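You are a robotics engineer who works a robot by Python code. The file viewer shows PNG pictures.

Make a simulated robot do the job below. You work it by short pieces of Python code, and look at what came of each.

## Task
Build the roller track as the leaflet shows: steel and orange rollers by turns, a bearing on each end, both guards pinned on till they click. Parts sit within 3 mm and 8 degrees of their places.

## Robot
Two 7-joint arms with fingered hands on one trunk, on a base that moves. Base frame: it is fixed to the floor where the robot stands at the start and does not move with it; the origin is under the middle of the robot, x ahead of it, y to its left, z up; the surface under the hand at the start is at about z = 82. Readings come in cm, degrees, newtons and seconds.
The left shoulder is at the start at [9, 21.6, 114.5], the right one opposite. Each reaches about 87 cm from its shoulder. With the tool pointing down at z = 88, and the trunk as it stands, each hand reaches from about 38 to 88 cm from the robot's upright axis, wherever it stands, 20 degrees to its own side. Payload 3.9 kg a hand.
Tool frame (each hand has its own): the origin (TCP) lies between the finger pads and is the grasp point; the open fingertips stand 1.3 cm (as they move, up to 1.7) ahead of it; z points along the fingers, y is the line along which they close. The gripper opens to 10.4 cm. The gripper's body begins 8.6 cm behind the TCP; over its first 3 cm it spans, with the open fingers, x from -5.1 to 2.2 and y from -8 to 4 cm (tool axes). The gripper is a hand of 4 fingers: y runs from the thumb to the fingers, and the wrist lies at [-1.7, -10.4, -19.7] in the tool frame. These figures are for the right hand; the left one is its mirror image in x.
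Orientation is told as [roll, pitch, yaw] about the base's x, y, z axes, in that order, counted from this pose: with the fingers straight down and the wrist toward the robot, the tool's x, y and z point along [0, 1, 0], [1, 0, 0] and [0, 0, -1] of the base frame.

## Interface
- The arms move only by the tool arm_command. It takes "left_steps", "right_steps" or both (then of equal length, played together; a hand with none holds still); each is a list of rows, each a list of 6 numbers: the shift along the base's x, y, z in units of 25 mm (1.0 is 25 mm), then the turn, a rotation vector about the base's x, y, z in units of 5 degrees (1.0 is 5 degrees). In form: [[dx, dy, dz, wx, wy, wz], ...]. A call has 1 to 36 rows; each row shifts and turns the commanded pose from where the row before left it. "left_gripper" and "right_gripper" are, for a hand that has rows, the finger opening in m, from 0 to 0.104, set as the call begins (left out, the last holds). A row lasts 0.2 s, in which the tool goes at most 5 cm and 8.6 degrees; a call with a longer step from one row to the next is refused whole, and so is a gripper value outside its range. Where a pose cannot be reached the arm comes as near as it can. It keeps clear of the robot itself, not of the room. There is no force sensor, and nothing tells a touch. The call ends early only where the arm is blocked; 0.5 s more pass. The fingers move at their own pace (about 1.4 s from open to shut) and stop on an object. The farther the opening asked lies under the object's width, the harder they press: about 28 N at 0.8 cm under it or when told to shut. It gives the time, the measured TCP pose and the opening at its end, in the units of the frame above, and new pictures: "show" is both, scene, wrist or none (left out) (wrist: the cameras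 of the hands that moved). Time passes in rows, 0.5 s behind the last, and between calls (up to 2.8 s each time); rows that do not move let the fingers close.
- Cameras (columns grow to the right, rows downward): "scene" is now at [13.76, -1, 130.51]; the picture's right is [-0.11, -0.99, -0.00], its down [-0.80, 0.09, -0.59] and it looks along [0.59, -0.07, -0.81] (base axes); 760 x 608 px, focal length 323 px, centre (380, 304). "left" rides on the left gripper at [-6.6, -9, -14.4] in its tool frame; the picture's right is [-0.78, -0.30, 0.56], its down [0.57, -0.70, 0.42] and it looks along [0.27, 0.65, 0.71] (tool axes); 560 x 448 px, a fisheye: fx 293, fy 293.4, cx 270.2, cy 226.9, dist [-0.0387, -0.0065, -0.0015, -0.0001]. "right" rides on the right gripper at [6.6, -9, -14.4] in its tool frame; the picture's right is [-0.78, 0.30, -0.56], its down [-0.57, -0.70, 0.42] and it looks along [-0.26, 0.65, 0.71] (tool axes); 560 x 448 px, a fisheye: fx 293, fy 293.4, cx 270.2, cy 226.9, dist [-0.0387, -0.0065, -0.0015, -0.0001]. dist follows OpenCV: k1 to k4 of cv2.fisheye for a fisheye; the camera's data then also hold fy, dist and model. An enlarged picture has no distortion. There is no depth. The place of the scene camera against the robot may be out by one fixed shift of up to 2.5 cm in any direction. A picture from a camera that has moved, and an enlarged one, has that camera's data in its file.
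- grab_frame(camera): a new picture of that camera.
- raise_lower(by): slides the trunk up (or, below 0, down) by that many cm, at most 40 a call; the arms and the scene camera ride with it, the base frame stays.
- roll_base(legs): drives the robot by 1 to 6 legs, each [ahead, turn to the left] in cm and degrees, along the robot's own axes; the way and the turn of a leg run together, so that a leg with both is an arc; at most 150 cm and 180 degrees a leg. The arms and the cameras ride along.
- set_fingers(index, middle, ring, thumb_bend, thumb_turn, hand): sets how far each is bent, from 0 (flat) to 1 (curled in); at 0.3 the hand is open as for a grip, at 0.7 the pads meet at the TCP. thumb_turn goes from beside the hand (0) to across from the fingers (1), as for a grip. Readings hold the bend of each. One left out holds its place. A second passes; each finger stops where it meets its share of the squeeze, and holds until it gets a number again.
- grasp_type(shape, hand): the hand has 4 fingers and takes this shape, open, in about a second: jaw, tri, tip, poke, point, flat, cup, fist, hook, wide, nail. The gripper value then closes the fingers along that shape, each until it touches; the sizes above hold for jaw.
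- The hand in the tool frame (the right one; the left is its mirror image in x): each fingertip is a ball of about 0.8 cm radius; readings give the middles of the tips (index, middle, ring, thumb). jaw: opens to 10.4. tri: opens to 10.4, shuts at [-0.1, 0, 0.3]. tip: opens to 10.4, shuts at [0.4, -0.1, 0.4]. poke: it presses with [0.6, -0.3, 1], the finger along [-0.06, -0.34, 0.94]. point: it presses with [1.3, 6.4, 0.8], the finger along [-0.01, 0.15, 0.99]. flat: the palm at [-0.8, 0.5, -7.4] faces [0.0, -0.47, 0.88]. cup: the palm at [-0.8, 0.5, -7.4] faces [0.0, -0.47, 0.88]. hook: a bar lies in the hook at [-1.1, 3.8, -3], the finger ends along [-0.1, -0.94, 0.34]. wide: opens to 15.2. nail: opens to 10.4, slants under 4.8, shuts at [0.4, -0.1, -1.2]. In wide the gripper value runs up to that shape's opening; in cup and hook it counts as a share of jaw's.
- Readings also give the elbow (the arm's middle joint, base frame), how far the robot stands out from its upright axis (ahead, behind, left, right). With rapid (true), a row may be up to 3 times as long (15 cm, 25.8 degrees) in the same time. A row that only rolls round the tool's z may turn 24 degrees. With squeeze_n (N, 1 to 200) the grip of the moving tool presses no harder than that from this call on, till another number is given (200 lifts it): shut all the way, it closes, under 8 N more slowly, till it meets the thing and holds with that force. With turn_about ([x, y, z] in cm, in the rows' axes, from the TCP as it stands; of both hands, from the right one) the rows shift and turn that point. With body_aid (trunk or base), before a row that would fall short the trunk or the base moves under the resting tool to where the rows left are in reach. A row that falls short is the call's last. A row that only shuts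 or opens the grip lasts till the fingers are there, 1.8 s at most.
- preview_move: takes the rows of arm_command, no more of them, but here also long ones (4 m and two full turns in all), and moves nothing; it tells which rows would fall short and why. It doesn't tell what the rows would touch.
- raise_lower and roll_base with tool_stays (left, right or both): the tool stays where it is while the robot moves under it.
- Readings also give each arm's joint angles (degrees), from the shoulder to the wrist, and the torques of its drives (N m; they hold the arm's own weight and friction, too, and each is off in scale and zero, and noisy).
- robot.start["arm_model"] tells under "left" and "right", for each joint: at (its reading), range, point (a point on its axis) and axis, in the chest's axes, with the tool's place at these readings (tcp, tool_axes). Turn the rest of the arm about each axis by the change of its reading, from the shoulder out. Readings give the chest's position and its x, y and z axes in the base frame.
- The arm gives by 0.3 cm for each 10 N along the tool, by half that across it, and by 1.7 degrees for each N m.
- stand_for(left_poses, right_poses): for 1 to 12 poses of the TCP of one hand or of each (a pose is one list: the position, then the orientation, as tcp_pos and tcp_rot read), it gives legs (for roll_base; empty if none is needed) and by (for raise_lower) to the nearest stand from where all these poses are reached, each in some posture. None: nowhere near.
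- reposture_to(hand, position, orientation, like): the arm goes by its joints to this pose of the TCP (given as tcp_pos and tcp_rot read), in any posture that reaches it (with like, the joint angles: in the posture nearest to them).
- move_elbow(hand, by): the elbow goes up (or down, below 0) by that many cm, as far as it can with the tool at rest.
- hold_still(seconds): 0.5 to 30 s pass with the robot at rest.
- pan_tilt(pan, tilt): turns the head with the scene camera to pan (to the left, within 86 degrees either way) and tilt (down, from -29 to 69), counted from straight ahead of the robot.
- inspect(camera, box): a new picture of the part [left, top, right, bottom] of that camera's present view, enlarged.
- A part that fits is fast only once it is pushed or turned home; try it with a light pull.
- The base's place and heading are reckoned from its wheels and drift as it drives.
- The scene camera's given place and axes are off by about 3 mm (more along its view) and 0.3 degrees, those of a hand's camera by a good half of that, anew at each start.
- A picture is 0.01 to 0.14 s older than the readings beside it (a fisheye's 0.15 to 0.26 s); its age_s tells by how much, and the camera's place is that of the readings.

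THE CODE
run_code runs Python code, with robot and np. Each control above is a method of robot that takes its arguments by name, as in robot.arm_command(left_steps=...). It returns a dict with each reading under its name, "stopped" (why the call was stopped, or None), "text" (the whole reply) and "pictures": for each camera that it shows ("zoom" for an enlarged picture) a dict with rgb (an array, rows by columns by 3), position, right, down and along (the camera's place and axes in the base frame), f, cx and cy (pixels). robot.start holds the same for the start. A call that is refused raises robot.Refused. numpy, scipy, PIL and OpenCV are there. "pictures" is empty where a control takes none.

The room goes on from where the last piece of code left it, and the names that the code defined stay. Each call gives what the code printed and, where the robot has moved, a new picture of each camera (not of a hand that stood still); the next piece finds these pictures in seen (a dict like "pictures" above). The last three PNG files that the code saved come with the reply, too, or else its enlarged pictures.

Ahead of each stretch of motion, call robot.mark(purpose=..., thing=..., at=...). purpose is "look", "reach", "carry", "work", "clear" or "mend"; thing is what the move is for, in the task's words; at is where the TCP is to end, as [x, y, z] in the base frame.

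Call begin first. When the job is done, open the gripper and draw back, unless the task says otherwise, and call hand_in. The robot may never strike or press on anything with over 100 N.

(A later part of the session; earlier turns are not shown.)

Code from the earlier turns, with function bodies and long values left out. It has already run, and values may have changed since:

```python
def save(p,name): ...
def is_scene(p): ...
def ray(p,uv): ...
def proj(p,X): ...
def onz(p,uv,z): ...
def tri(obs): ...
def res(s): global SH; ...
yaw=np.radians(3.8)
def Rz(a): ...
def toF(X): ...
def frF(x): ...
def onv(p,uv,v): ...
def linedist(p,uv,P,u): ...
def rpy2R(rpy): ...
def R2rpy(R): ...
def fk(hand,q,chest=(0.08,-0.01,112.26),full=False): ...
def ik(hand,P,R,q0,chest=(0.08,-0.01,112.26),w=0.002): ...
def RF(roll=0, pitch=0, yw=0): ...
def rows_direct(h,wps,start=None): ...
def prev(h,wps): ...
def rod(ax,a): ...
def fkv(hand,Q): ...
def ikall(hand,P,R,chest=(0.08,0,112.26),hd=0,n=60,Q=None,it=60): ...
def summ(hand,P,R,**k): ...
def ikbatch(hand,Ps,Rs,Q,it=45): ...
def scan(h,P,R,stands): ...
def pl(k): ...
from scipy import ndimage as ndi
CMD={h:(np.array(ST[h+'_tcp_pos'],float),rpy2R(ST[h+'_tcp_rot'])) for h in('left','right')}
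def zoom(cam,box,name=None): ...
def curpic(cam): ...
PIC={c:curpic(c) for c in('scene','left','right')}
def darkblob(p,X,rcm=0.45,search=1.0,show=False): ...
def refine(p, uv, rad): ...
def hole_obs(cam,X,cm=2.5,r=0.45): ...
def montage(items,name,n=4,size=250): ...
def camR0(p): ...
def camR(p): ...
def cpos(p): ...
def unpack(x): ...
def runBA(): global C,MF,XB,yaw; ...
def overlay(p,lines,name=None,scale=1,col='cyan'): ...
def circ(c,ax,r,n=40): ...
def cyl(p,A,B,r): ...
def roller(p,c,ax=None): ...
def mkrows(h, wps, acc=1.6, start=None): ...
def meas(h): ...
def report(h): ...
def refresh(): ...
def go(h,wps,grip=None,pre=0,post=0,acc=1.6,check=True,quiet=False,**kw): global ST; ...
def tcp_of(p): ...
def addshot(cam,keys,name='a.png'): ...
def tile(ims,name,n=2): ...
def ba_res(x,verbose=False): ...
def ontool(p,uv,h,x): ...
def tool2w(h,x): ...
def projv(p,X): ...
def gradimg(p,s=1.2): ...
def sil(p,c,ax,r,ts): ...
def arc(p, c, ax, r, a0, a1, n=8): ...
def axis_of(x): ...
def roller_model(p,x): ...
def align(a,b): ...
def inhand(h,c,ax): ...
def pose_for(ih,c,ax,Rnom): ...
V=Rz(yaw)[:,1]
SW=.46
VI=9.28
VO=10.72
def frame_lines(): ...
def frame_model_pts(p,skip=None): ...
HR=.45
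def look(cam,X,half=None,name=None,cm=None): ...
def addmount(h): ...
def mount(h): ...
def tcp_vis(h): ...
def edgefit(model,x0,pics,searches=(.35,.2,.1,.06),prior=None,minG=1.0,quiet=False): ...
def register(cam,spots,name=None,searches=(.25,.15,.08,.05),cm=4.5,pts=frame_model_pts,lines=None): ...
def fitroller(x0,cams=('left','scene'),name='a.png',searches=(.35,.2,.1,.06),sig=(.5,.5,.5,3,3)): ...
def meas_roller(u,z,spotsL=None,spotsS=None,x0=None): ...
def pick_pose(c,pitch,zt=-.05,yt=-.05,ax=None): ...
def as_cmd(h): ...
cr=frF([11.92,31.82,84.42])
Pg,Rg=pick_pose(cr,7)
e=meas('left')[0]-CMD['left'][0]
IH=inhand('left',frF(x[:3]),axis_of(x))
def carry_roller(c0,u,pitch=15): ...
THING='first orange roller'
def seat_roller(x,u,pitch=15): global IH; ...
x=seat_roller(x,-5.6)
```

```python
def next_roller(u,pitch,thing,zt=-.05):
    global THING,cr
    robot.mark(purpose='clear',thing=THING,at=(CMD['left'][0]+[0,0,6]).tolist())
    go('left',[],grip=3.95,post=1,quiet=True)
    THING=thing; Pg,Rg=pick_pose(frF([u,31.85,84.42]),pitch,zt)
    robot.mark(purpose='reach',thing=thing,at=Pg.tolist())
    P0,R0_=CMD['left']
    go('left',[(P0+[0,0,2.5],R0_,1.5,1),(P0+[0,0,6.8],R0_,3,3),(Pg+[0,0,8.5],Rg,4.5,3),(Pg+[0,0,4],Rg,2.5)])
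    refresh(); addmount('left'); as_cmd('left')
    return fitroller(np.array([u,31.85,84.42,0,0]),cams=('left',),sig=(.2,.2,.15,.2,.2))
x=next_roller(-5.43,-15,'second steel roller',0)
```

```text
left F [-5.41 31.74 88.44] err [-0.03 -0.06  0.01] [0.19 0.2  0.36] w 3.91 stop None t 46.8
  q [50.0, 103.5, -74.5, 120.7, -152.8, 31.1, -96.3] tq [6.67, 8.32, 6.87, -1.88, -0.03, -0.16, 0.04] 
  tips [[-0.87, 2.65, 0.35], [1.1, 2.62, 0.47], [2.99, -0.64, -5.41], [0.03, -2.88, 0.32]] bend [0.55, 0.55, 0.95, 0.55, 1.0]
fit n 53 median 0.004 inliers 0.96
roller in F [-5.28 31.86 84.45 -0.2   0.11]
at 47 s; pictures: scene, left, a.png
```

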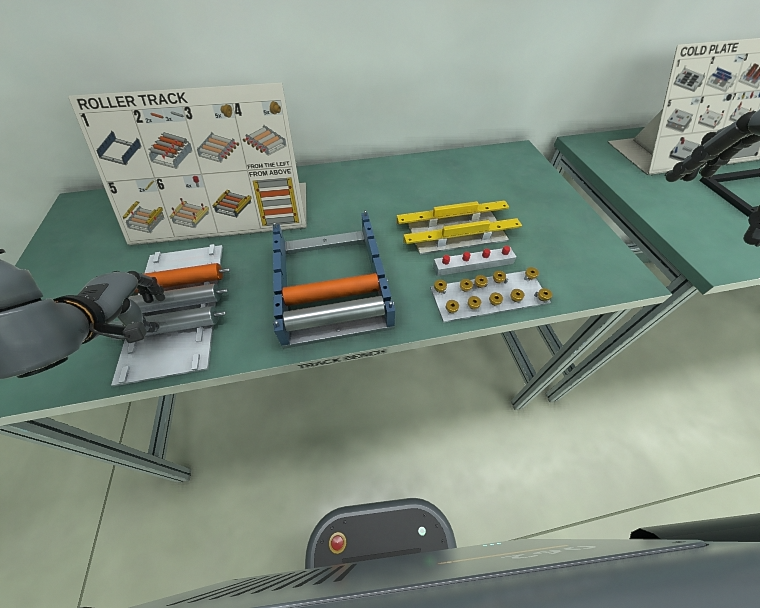

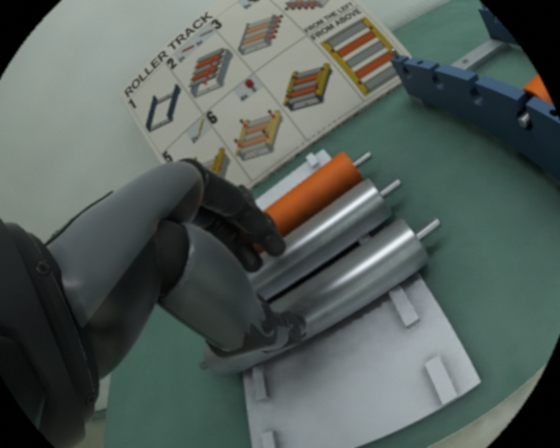

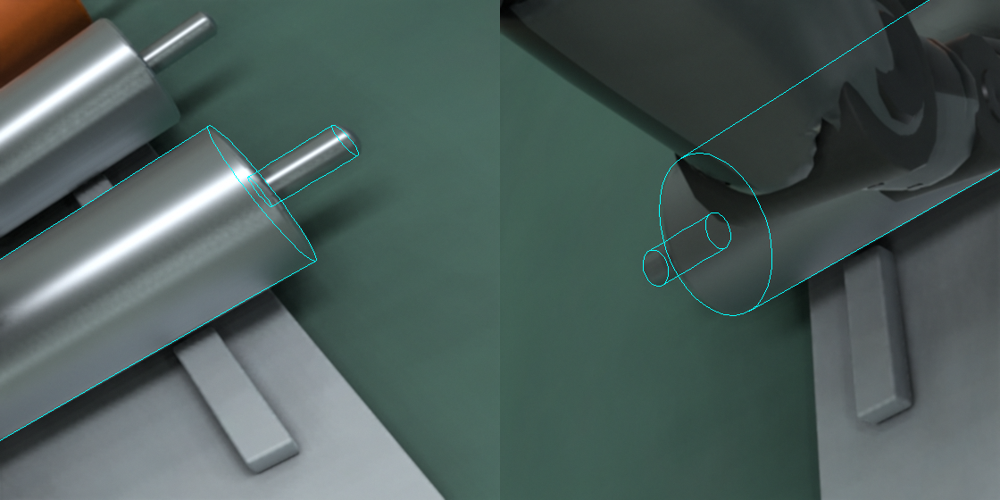

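```python
def grab_roller(c,pitch,zt):
    global cr,IH
    cr=frF(c); Pg,Rg=pick_pose(cr,pitch,zt)
    go('left',[(Pg,Rg,1.4)])
    e=meas('left')[0]-CMD['left'][0]
    if abs(e[2])<.25: go('left',[],grip=0,post=2,squeeze_n=20)
    refresh(); as_cmd('left')
    x=fitroller(np.r_[toF(cr),0,0],cams=('left',),sig=(.3,.3,.3,1,1)); IH=inhand('left',frF(x[:3]),axis_of(x)); print(IH); return x
x=grab_roller([-5.33,31.85,84.43],-15,-.03)
```

```text
left F [-5.26 31.63 84.7 ] err [ 0.02 -0.17  0.29] [0.19 0.2  0.26] w 3.93 stop None t 47.8
  q [46.0, 98.1, -74.5, 117.8, -161.6, 32.0, -90.2] tq [6.14, 8.78, 6.07, -1.88, -0.12, -0.1, 0.0] 
  tips [[-0.87, 2.65, 0.35], [1.1, 2.62, 0.47], [2.99, -0.64, -5.41], [0.03, -2.88, 0.32]] bend [0.55, 0.55, 0.95, 0.55, 1.0]
fit n 54 median 0.004 inliers 0.93
roller in F [-5.31 31.94 84.02 -0.22  0.1 ]
(array([ 0.14, -0.14,  0.37]), array([ 1.,  0., -0.]))
at 48 s; pictures: scene, left, a.png
```

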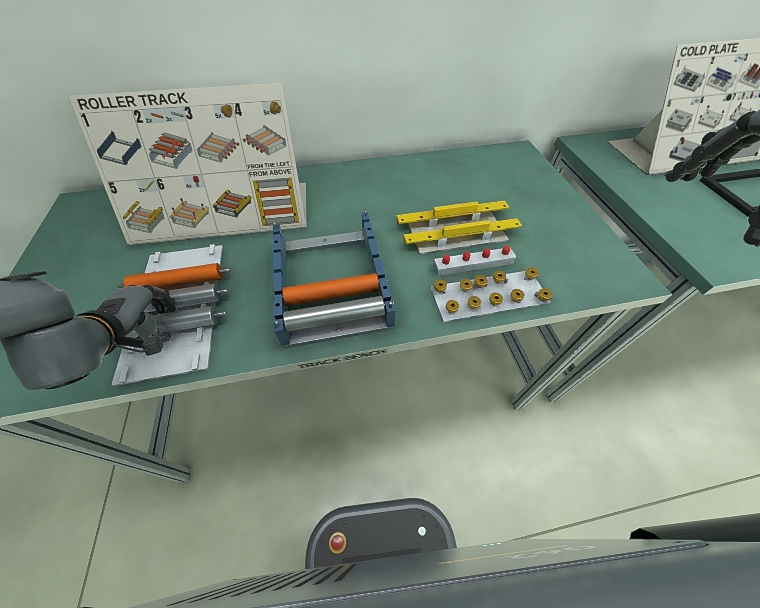

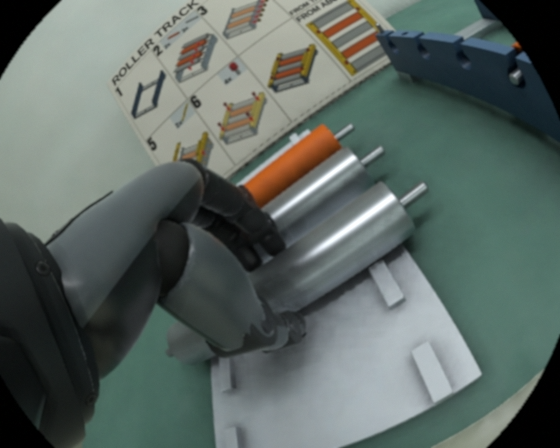

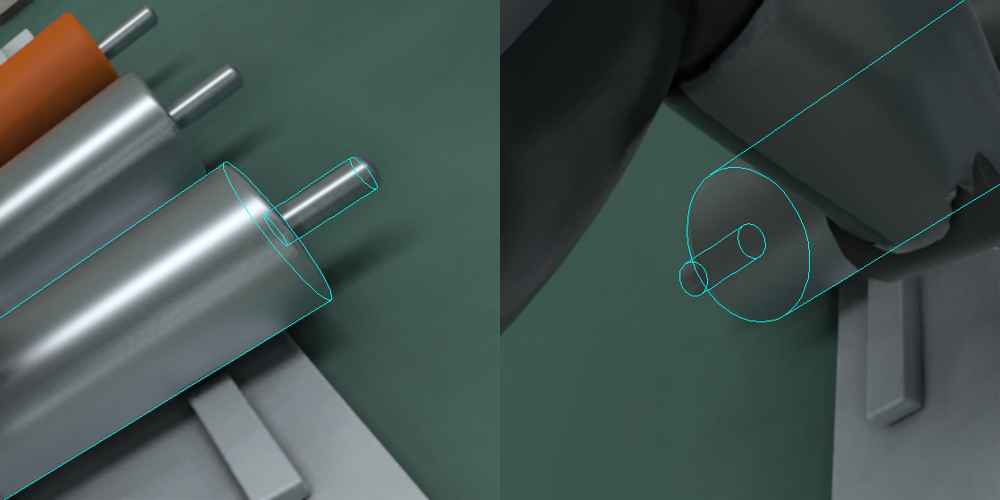

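```python
Pg,Rg=pick_pose(cr,-9,-.05,-.1)
go('left',[(Pg,Rg,1.)],grip=3.5)
refresh(); as_cmd('left')
x=fitroller(np.r_[toF(cr),0,0],cams=('left',),sig=(.3,.3,.3,1,1)); IH=inhand('left',frF(x[:3]),axis_of(x)); print(IH)
```

```text
left F [-5.22 31.72 84.71] err [ 0.   -0.08  0.31] [ 0.   -0.3   0.21] w 3.6 stop None t 49.2
  q [50.6, 97.6, -77.7, 113.2, -145.3, 29.6, -104.5] tq [7.02, 7.35, 6.34, -2.63, 0.0, -0.35, 0.08] 
  tips [[-0.92, 2.58, 0.35], [1.02, 2.47, 0.28], [2.99, -0.64, -5.41], [0.01, -2.69, 0.37]] bend [0.56, 0.58, 0.95, 0.56, 1.0]
fit n 50 median 0.005 inliers 0.92
roller in F [-5.3  31.83 84.22 -0.03 -0.1 ]
(array([ 0.03, -0.11,  0.17]), array([1., 0., 0.]))
at 49 s; pictures: scene, left, a.png
```

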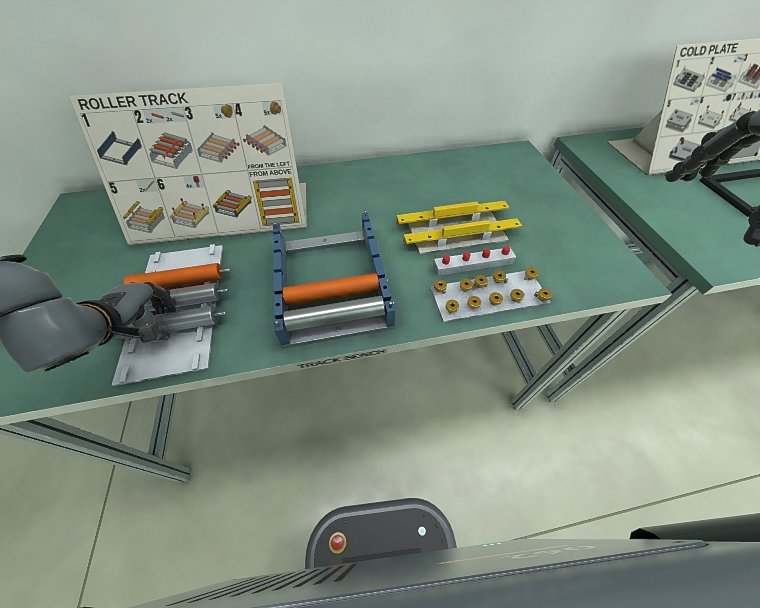

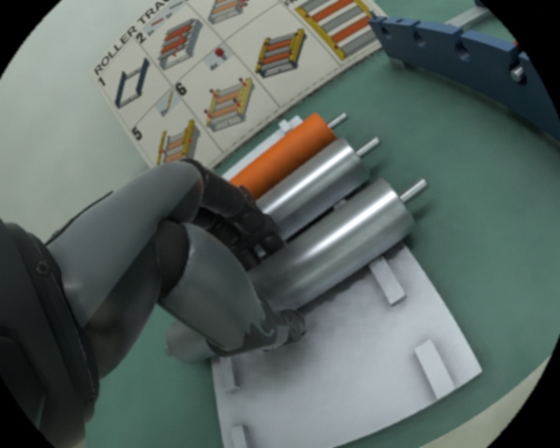

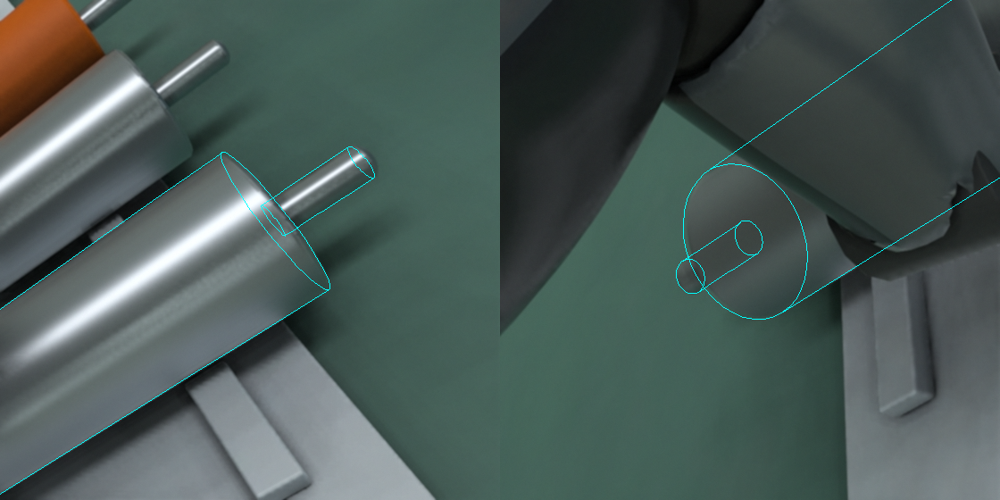

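```python
go('left',[],grip=0,post=2,squeeze_n=20)
refresh(); as_cmd('left')
x=fitroller(np.r_[toF(cr),0,0],cams=('left',),sig=(.3,.3,.3,1,1)); IH=inhand('left',frF(x[:3]),axis_of(x)); print(IH)
```

```text
left F [-5.26 31.82 84.64] err [-0.04  0.02  0.24] [ 0.   -0.2   0.31] w 3.25 stop None t 50.1
  q [50.5, 97.6, -77.7, 113.2, -145.3, 29.5, -104.5] tq [7.07, 7.35, 7.15, -2.94, -0.18, -0.35, 0.12] 
  tips [[-0.8, 2.24, 0.43], [1.07, 2.31, 0.38], [2.98, -0.73, -5.61], [-0.01, -2.45, 0.2]] bend [0.59, 0.59, 0.97, 0.57, 1.0]
fit n 52 median 0.004 inliers 0.94
roller in F [-5.37 31.85 84.23 -0.23  0.13]
(array([ 0.05, -0.17,  0.14]), array([ 1.,  0., -0.]))
at 50 s; pictures: scene, left, a.png
```

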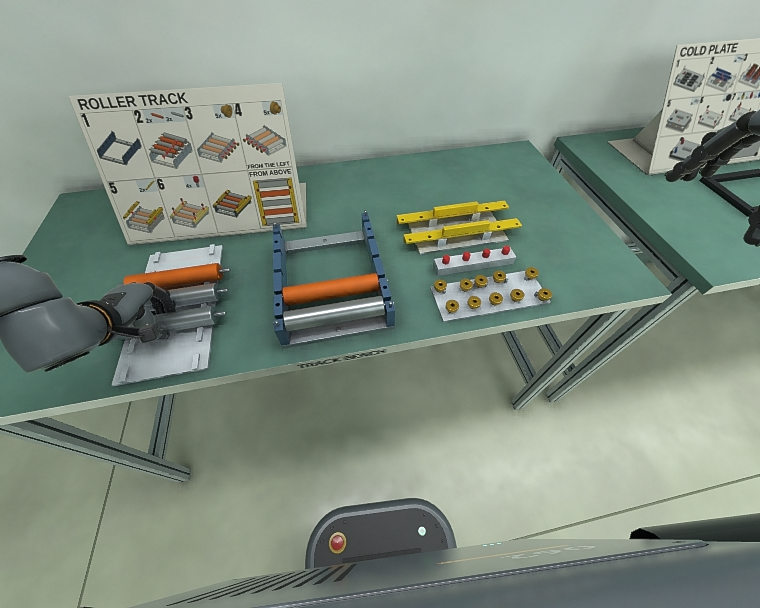

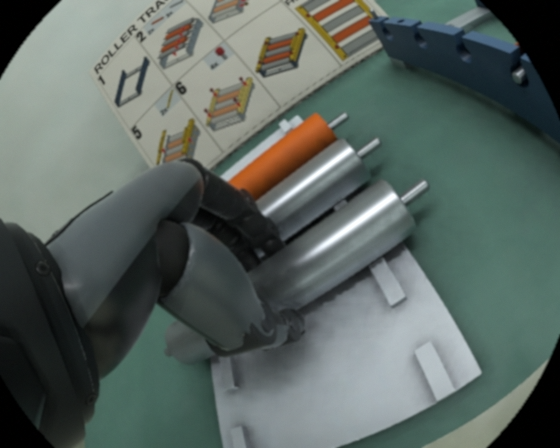

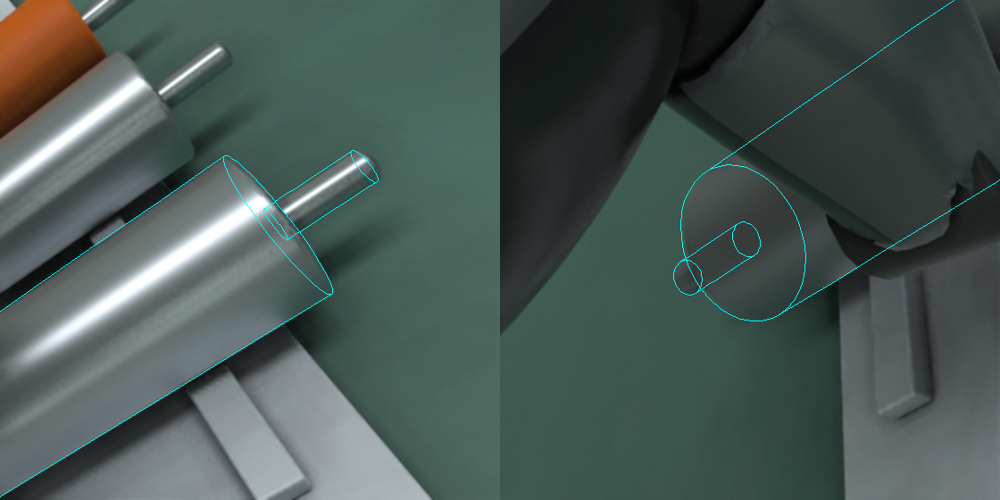

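```python
robot.mark(purpose='carry',thing=THING,at=frF([0,0,86.8]).tolist())
P0,R0_=CMD['left']
go('left',[(P0+[0,0,2.7],R0_,1.0)],pre=2)
refresh(); as_cmd('left')
x=fitroller(np.r_[x[:2],x[2]+2.7,0,0],cams=('left',),sig=(.3,.3,.3,1.5,1.5)); IH=inhand('left',frF(x[:3]),axis_of(x)); print(IH)
```

```text
left F [-5.18 31.77 87.15] err [ 0.05 -0.03  0.05] [-0.1 -0.   0.3] w 2.92 stop None t 51.6
  q [52.9, 100.8, -77.4, 114.7, -138.3, 29.5, -110.2] tq [8.01, 8.4, 8.05, -2.81, 0.09, -0.56, 0.06] 
  tips [[-0.8, 2.24, 0.43], [1.06, 2.2, 0.38], [3.05, -0.49, -6.47], [0.01, -2.51, 0.31]] bend [0.59, 0.59, 1.0, 0.6, 1.0]
fit n 51 median 0.005 inliers 0.96
roller in F [-5.3  31.86 86.93 -0.04 -0.04]
(array([ 0.06, -0.11,  0.15]), array([1., 0., 0.]))
at 52 s; pictures: scene, left, a.png
```

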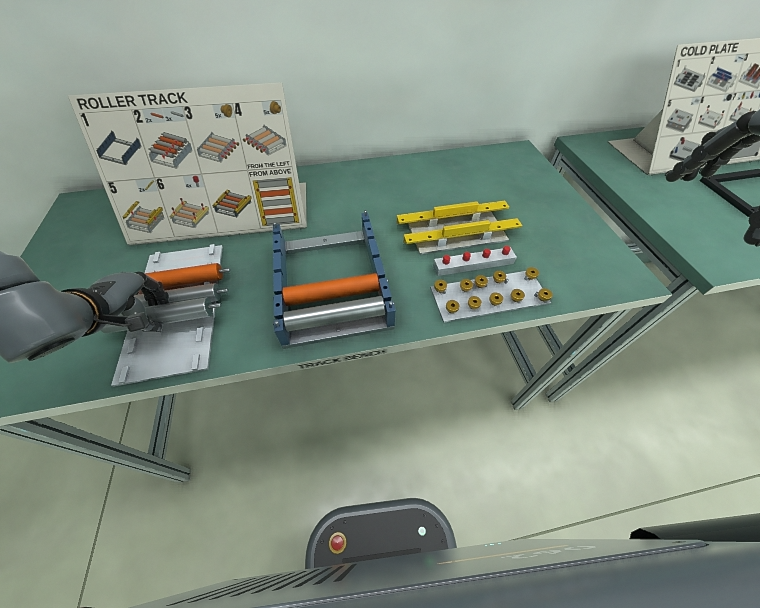

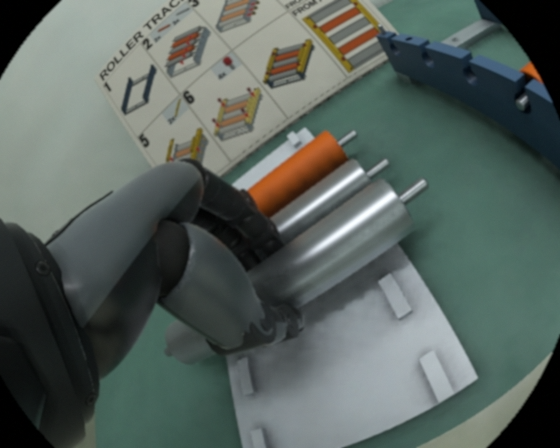

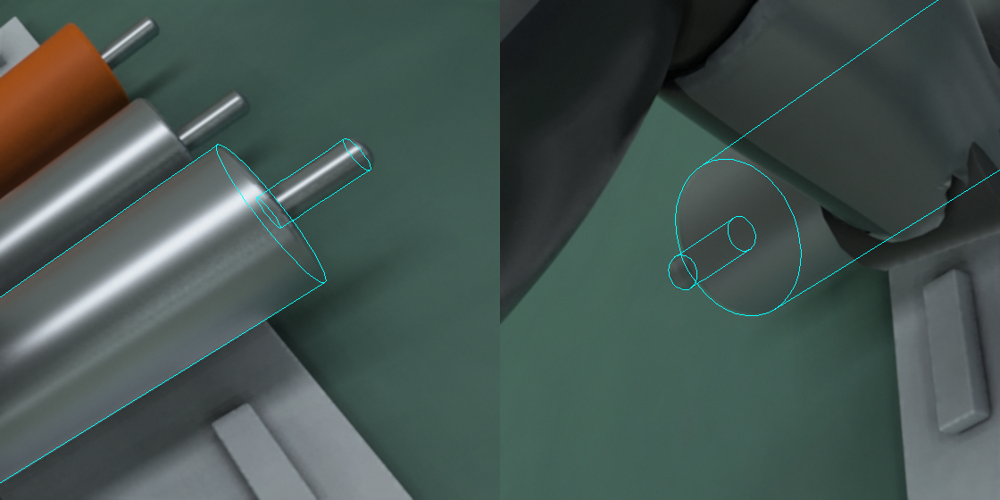

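```python
Rn=RF(0,15,0); P0,R0_=CMD['left']
go('left',[(P0+[0,0,6.3],R0_,3,4),(*pose_for(IH,frF([0,0,93.4]),V,Rn),3.8,2.2),(*pose_for(IH,frF([0,0,90.7]),V,Rn),1.8)],acc=1.0)
x=meas_roller(0,90.7)
```

```text
left F [ 0.29 -0.04 90.92] err [0.15 0.01 0.1 ] [0.24 0.   0.01] w 2.86 stop None t 55.0
  q [78.1, 45.5, -76.8, 80.0, -109.9, 70.4, -120.3] tq [14.39, 5.25, 9.07, -1.2, 0.38, -0.48, 0.09] 
  tips [[-0.8, 2.24, 0.43], [1.06, 2.2, 0.38], [3.05, -0.49, -6.47], [0.04, -2.45, 0.34]] bend [0.59, 0.59, 1.0, 0.6, 1.0]
fit n 102 median 0.007 inliers 0.99
left d [-0.02  0.12  0.28  0.04 -0.    0.01]
fit n 117 median 0.007 inliers 0.93
scene d [0.   0.05 0.14 0.02 0.08 0.03]
fit n 103 median 0.006 inliers 0.94
roller in F [ 0.11  0.07 90.61  1.42  1.11]
in hand (array([0.13, 0.02, 0.21]), array([ 1.  , -0.03, -0.01]))
at 55 s; pictures: scene, left, a.png
```

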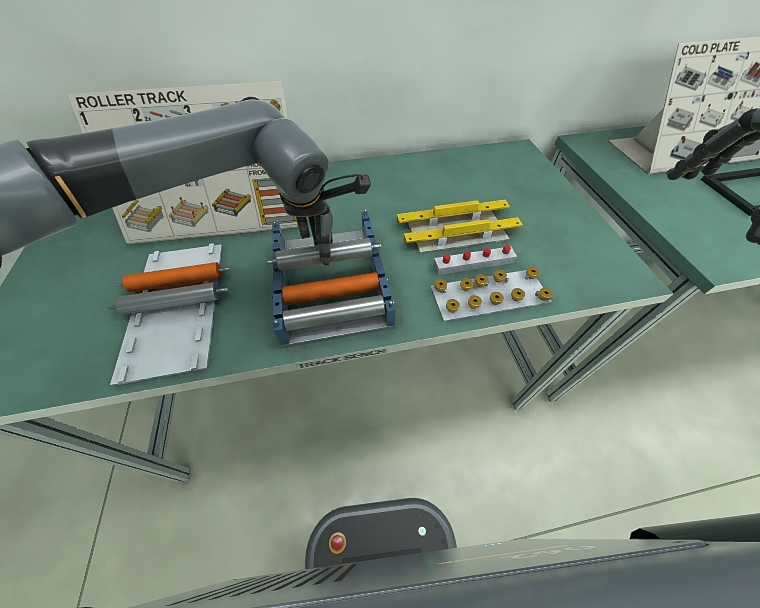

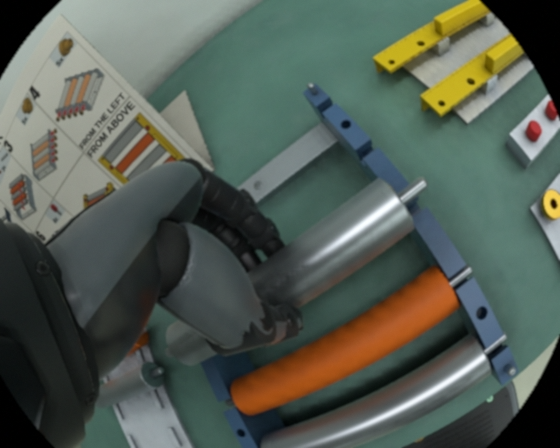

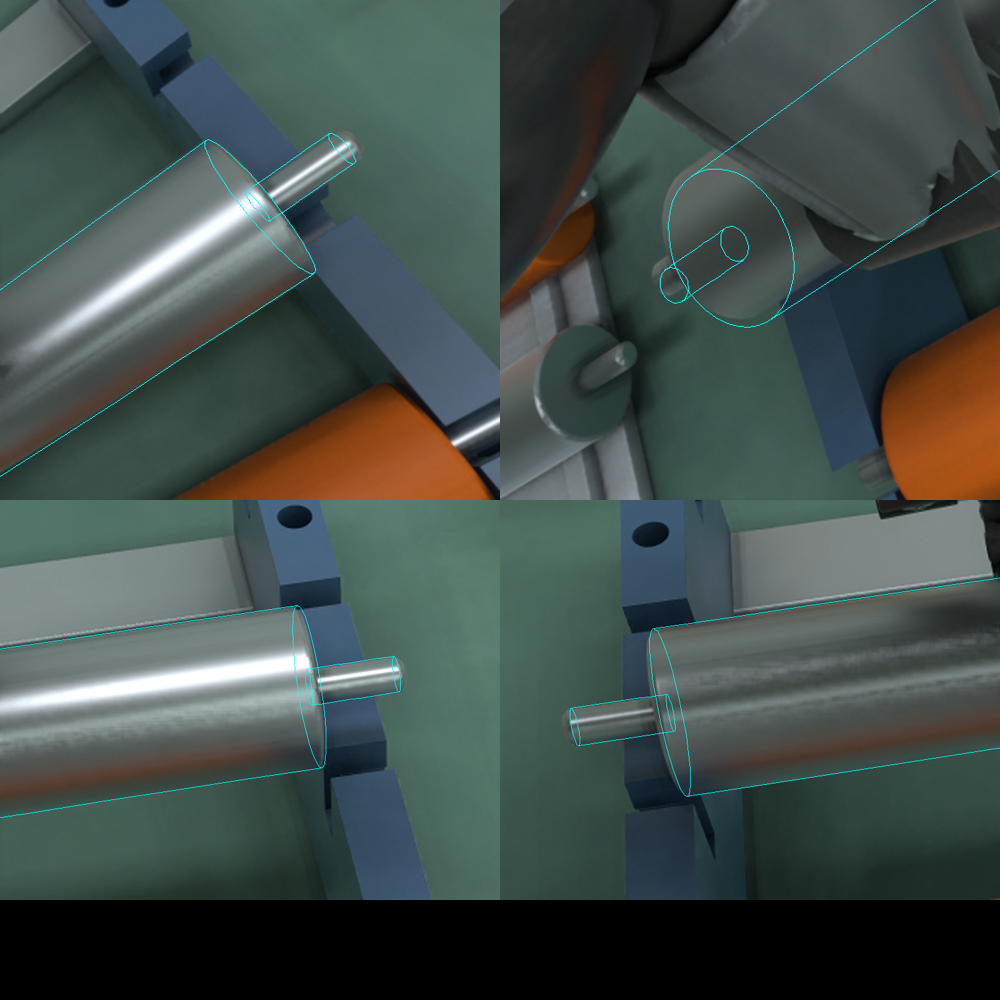

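```python
def edgescore(model,x,pics,sr=.03):
    tot=0
    for p in pics:
        X,T=model(p,x); X=np.array(X);T=np.array(T); uv,z=projv(p,X); t=projv(p,X+.02*T)[0]-uv; t/=np.linalg.norm(t,axis=1,keepdims=True); n=np.c_[-t[:,1],t[:,0]]
        G=0;Gt=0
        for gx,gy in gradimg(p):
            co=[uv[:,1]-.5,uv[:,0]-.5]; a=ndi.map_coordinates(gx,co,order=1); b=ndi.map_coordinates(gy,co,order=1)
            G=G+(a*n[:,0]+b*n[:,1])**2; Gt=Gt+(a*t[:,0]+b*t[:,1])**2
        tot+=np.tanh(np.sqrt(np.maximum(G-2*Gt,0)/3)/1.5).sum()
    return tot
def fitroller(x0,cams=('left','scene'),name='a.png',searches=(.3,.2,.1,.06),sig=(.5,.5,.5,3,3)):
    c=frF(x0[:3]); ax=axis_of(x0); pics=[]
    for cam in cams:
        for t,cm in((-7.5,4.5),(7.5,4.5)):
            uv=proj(PIC[cam],c+t*ax)
            if 5<uv[0]<PIC[cam]['rgb'].shape[1]-5 and 5<uv[1]<PIC[cam]['rgb'].shape[0]-5: pics.append(look(cam,c+t*ax,cm=cm))
    best=[]
    for a,b in((0,0),(1,1),(-1,-1),(1,-1),(-1,1)):
        x=edgefit(roller_model,x0+np.array([0,0,0,a*min(sig[3],1.2),b*min(sig[4],1.2)]),pics,searches[-4:],prior=lambda x:(x-x0)/sig,minG=.5,quiet=True); best.append((edgescore(roller_model,x,pics),x))
    best.sort(key=lambda b:-b[0]); x=best[0][1]; print([round(b[0]) for b in best])
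    ims=[overlay(p,roller(p,frF(x[:3]),axis_of(x))) for p in pics]; tile([i.resize((500,500*i.height//i.width)) for i in ims],name)
    print('roller in F',x); return x
x=fitroller(np.array([.11,.07,90.65,0,0]))
```

```text
[95, 95, 89, 83, 76]
roller in F [ 0.1   0.07 90.63  1.5   1.16]
at 55 s; pictures: a.png
```

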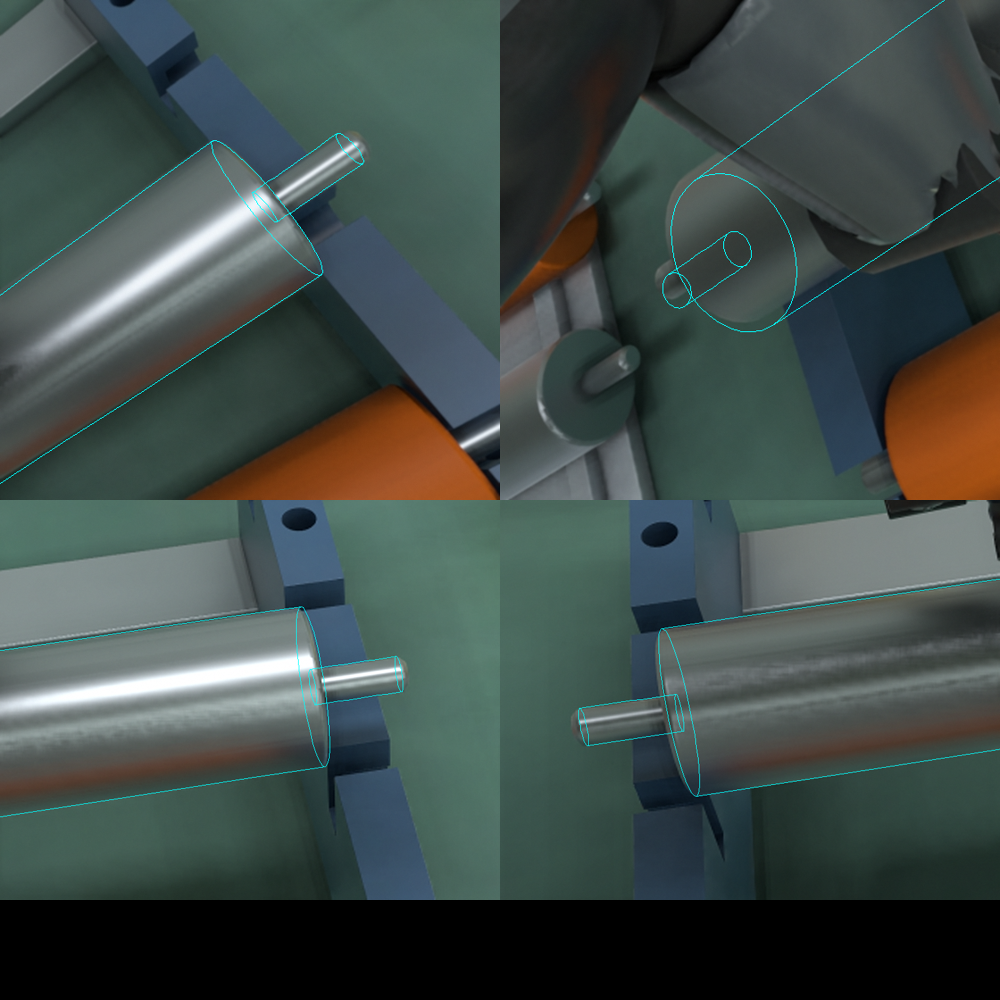

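```python
PIC['left'].pop('_d',None)
register('left',[(0,-10,88.3),(8,-10,88.3),(-8,-10,88.3),(-3,10,88.3),(-9,10,88.3)],'b.png')
x=fitroller(np.array([.11,.07,90.65,0.5,0]))
d=PIC['left']['_d'].copy(); as_cmd('left'); x2=fitroller(np.array([0,0,90.7,0,0]),cams=('left',),name='c.png'); PIC['left']['_d']=d
```

```text
fit n 129 median 0.008 inliers 1.0
left d [-0.    0.08  0.31  0.16  0.08  0.02]
[94, 93, 81, 77, 64]
roller in F [ 0.1   0.07 90.62  1.53  1.21]
[49, 49, 48, 48, 48]
roller in F [ 0.01 -0.05 90.63  0.48  0.44]
at 55 s; pictures: b.png, a.png, c.png
```

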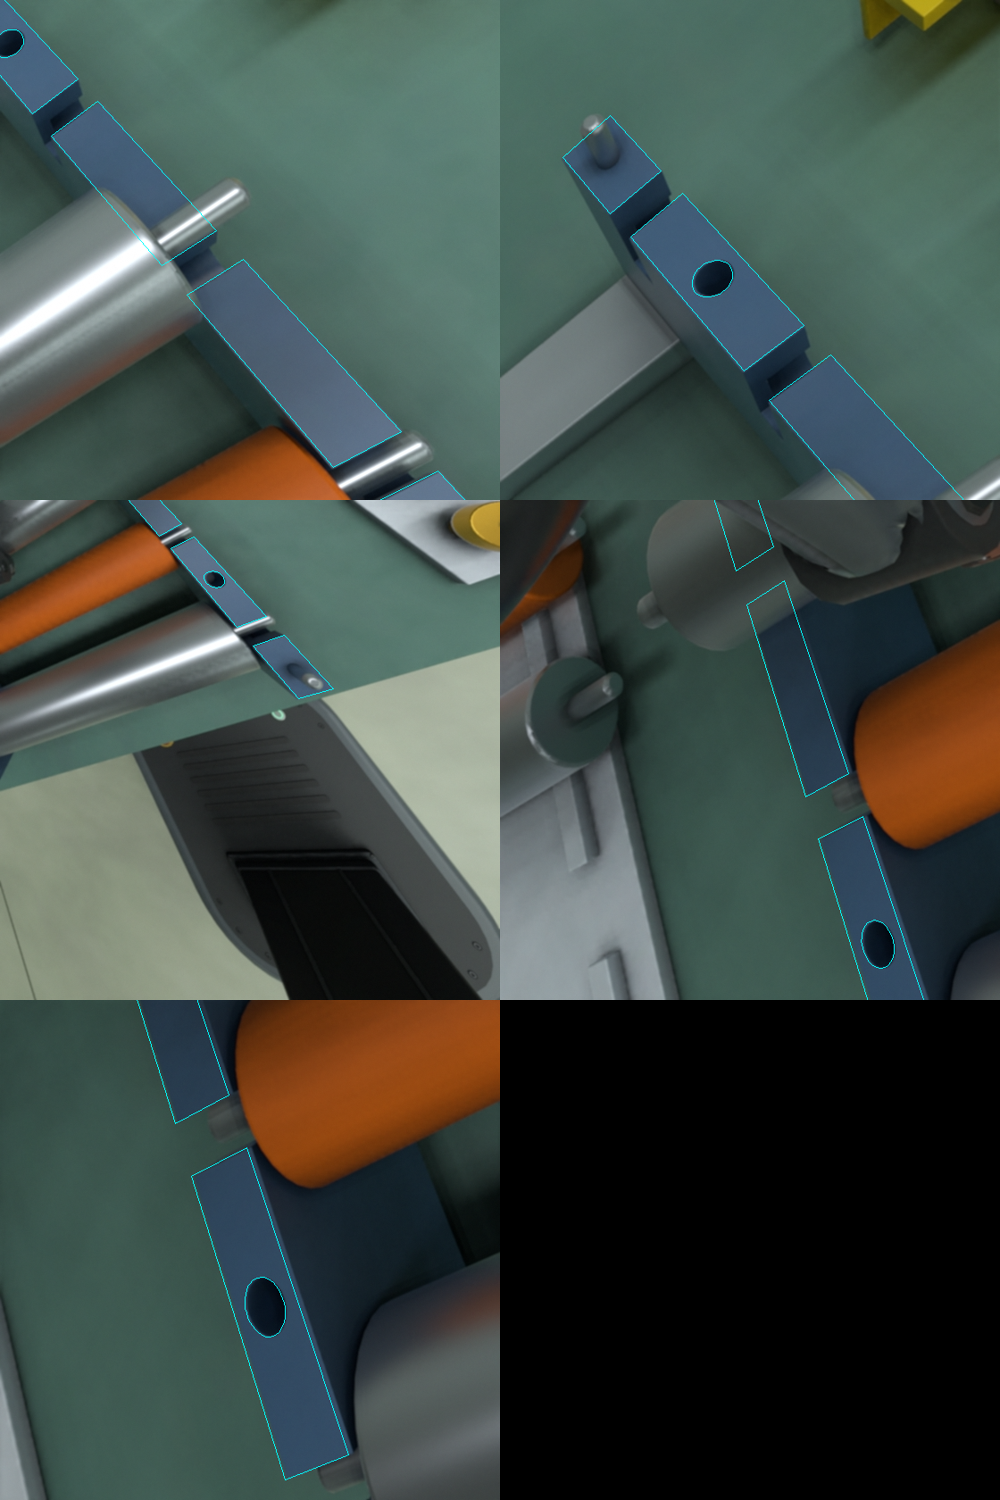

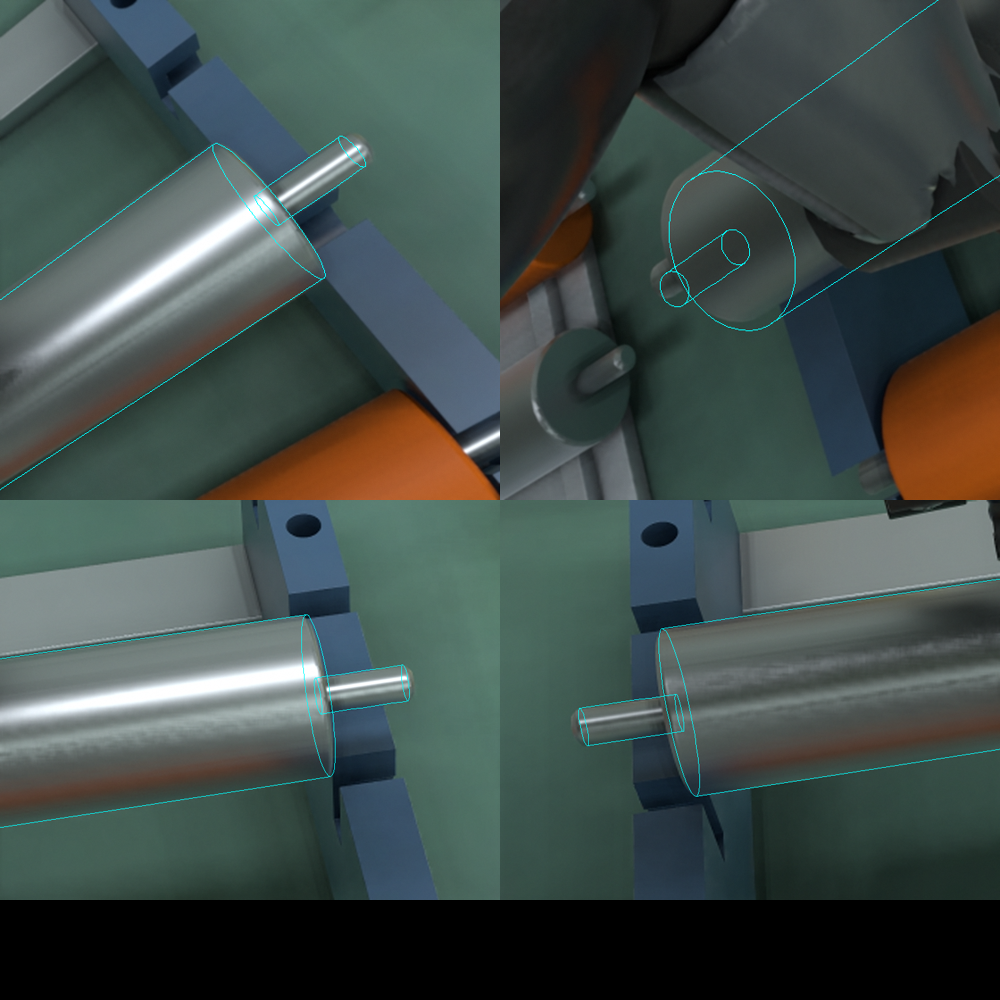

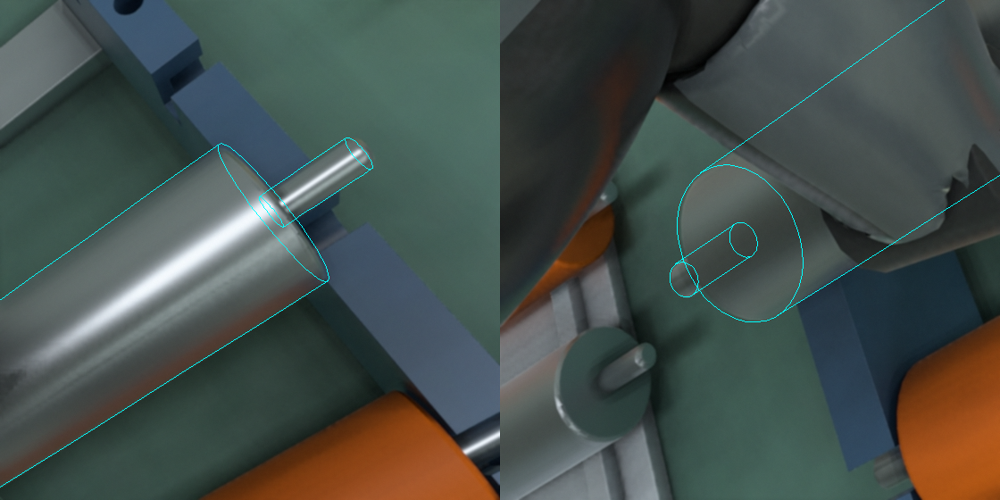

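```python
spL=[(0,-10,88.3),(8,-10,88.3),(-8,-10,88.3),(-3,10,88.3),(-9,10,88.3)]; spS=[(-9,10,88.3),(7,10,88.3),(-10,-10,88.3),(7,-10,88.3)]
pics=[look('left',frF(s),cm=4.5) for s in spL]+[look('scene',frF(s),cm=4.5) for s in spS]
def model(p,x):
    global VI,VO,SW,HR
    VI,VO,SW,HR=x[12:16]; p['_d']=x[:6] if p['_cam']=='left' else x[6:12]; return frame_model_pts(p)
xx=edgefit(model,np.r_[PIC['left']['_d'],PIC['scene']['_d'],VI,VO,SW,HR],pics,(.15,.08,.05),prior=lambda x:np.r_[x[:3]/.15,x[3:6]/.1,x[6:9]/.15,x[9:12]/.1],minG=.5)
print(xx); VI,VO,SW,HR=xx[12:16]; PIC['left']['_d']=xx[:6]; PIC['scene']['_d']=xx[6:12]
x2=fitroller(np.array([.1,.05,90.65,.4,.4]),cams=('left',),name='c.png')
x=fitroller(x2,searches=(.12,.08,.05),sig=(.3,.3,.3,.3,.3))
```

```text
fit n 255 median 0.003 inliers 1.0
[-0.01  0.15  0.32  0.08  0.08  0.01  0.04  0.02 -0.02  0.04  0.01  0.05  9.2  10.69  0.46  0.42]
[48, 48, 48, 37, 34]
roller in F [ 0.16  0.09 90.91  0.55  0.92]
[75, 73, 73, 73, 72]
roller in F [ 0.14  0.1  90.95  0.53  0.55]
at 55 s; pictures: c.png, a.png
```

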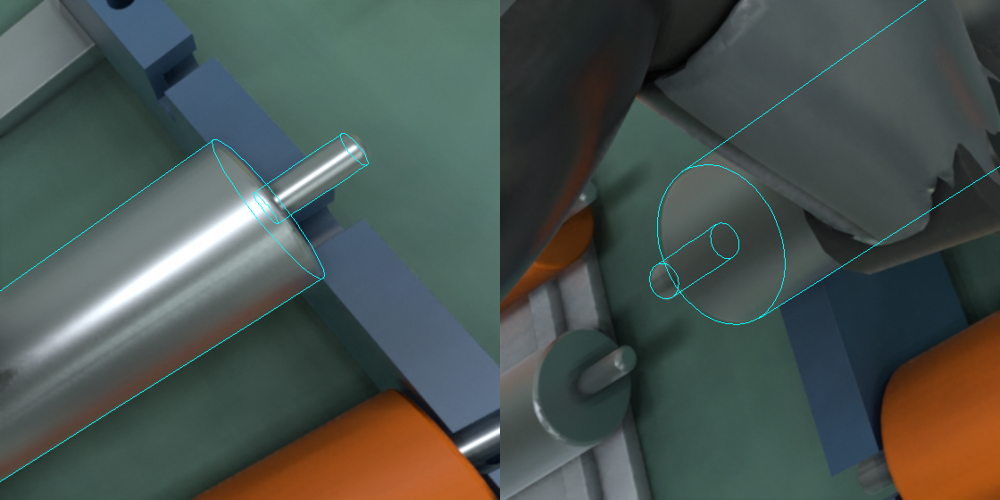

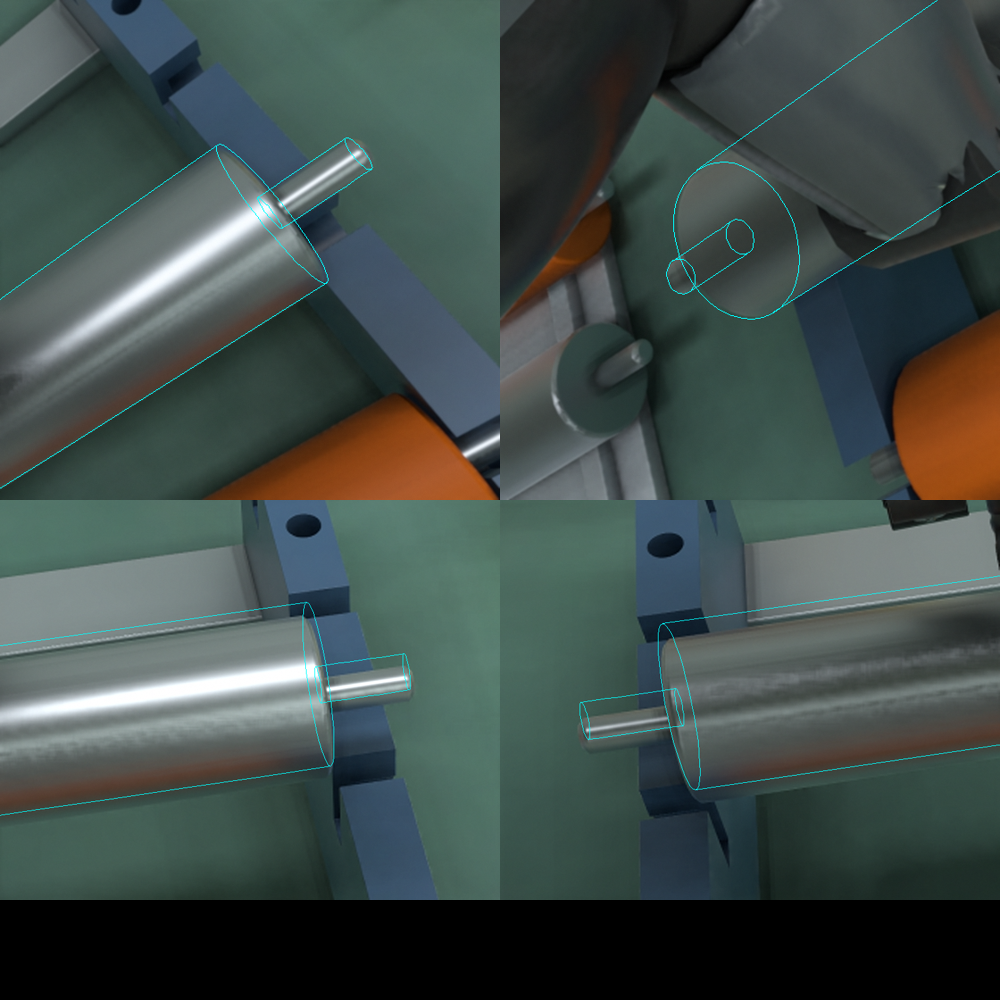

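```python
RR_,RL_,AR_=1.8,9.,.4
def roller_model(p,x):
    c=frF(x[:3]); ax=axis_of(x); X=[];T=[]
    parts=[sil(p,c,ax,RR_,np.r_[np.linspace(-8.6,-3.5,10),np.linspace(4.5,8.6,8)]),sil(p,c,ax,AR_,np.r_[np.linspace(-10.8,-9.5,6),np.linspace(9.5,10.8,4)])]
    for sg in(1,-1):
        e=c+sg*RL_*ax; facing=(cpos(p)-e)@ax*sg>0
        parts.append(arc(p,e-sg*.03*ax,ax,RR_-.05,110,250,8) if facing else arc(p,e-sg*.05*ax,ax,RR_-.04,-65,65,8))
    for a,b in parts: X+=a;T+=b
    return X,T
def roller(p,c,ax=None):
    ax=V if ax is None else np.array(ax); c=np.array(c)
    return cyl(p,c-RL_*ax,c+RL_*ax,RR_)+cyl(p,c-11*ax,c-9*ax,AR_)+cyl(p,c+9*ax,c+11*ax,AR_)
c=frF([.1,.07,90.75])
rp=[look(cam,c+t*V,cm=4.5) for cam in('left','scene') for t in(-7.5,7.5)]
for p in rp: p['_r']=1
XT=frame_model_pts(None)
def model(p,x):
    global RR_,RL_
    RR_,RL_=x[17:19]; p['_d']=x[:6] if p['_cam']=='left' else x[6:12]
    return roller_model(p,x[12:17]) if '_r' in p else XT
x3=edgefit(model,np.r_[xx[:12],.1,.07,90.7,.6,.6,1.8,9],pics+rp,(.3,.2,.15,.08,.05),prior=lambda x:np.r_[x[:3]/.15,x[3:6]/.1,x[6:9]/.15,x[9:12]/.1],minG=.5)
print(x3); model(rp[0],x3)
tile([(lambda i:i.resize((500,500*i.height//i.width)))(overlay(p,roller(p,frF(x3[12:15]),axis_of(x3[12:17]))+frame_lines())) for p in rp],'a.png')
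```

```text
fit n 372 median 0.003 inliers 0.98
[-0.01  0.16  0.32  0.07  0.08  0.01  0.04  0.02 -0.01  0.05  0.01  0.05  0.29  0.14 90.46  0.36  0.25  1.84  9.09]
at 55 s; pictures: a.png
```

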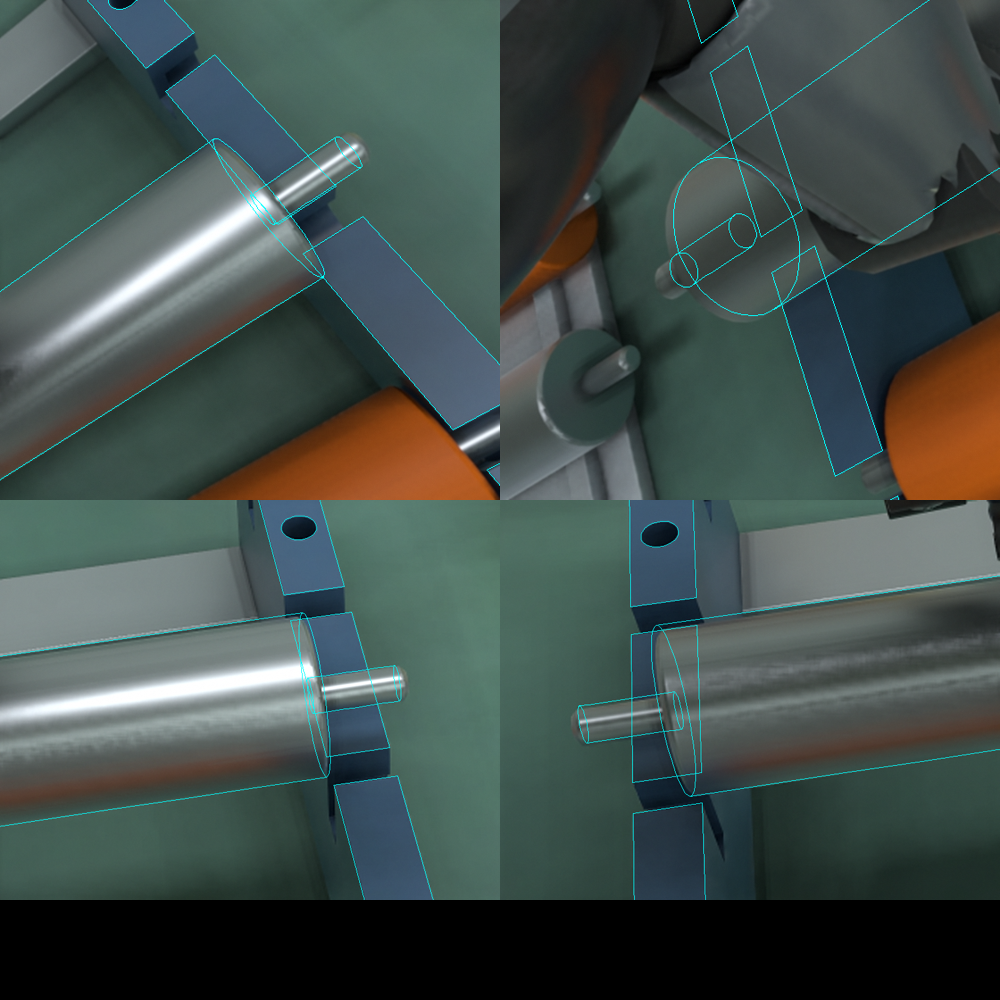

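```python
for p in rp: p['_d']=x3[:6] if p['_cam']=='left' else x3[6:12]
a=560/500;b=760/500
for o in([(rp[0],(359*a,147*a)),(rp[2],(403*b,180*b))],[(rp[1],(169*a,283*a)),(rp[3],(77*b,225*b))]):
    X,e=tri(o); print(toF(X),e,[Rz(yaw).T@ray(*q)[1] for q in o])
print(toF(cpos(rp[0])),toF(cpos(rp[2])),[p['age_s'] for p in rp],[p['position'] for p in rp])
p=look('right',frF([0,-10,90.6]),cm=4,name='b.png')
```

```text
[  0.3  -11.    90.57] [0.03, 0.03] [array([ 0.27, -0.25, -0.93]), array([ 0.71, -0.14, -0.69])]
[ 0.02 11.25 90.84] [0.09, 0.09] [array([ 0.19,  0.72, -0.66]), array([ 0.7 ,  0.2 , -0.69])]
[ -4.57  -6.59 107.33] [-45.76  -1.56 135.54] [0.25, 0.25, 0.036, 0.036] [array([ 45.6 , -14.02, 107.02]), array([ 45.6 , -14.02, 107.02]), array([  3.48, -12.42, 137.32]), array([  3.48, -12.42, 137.32])]
at 55 s; pictures: b.png
```

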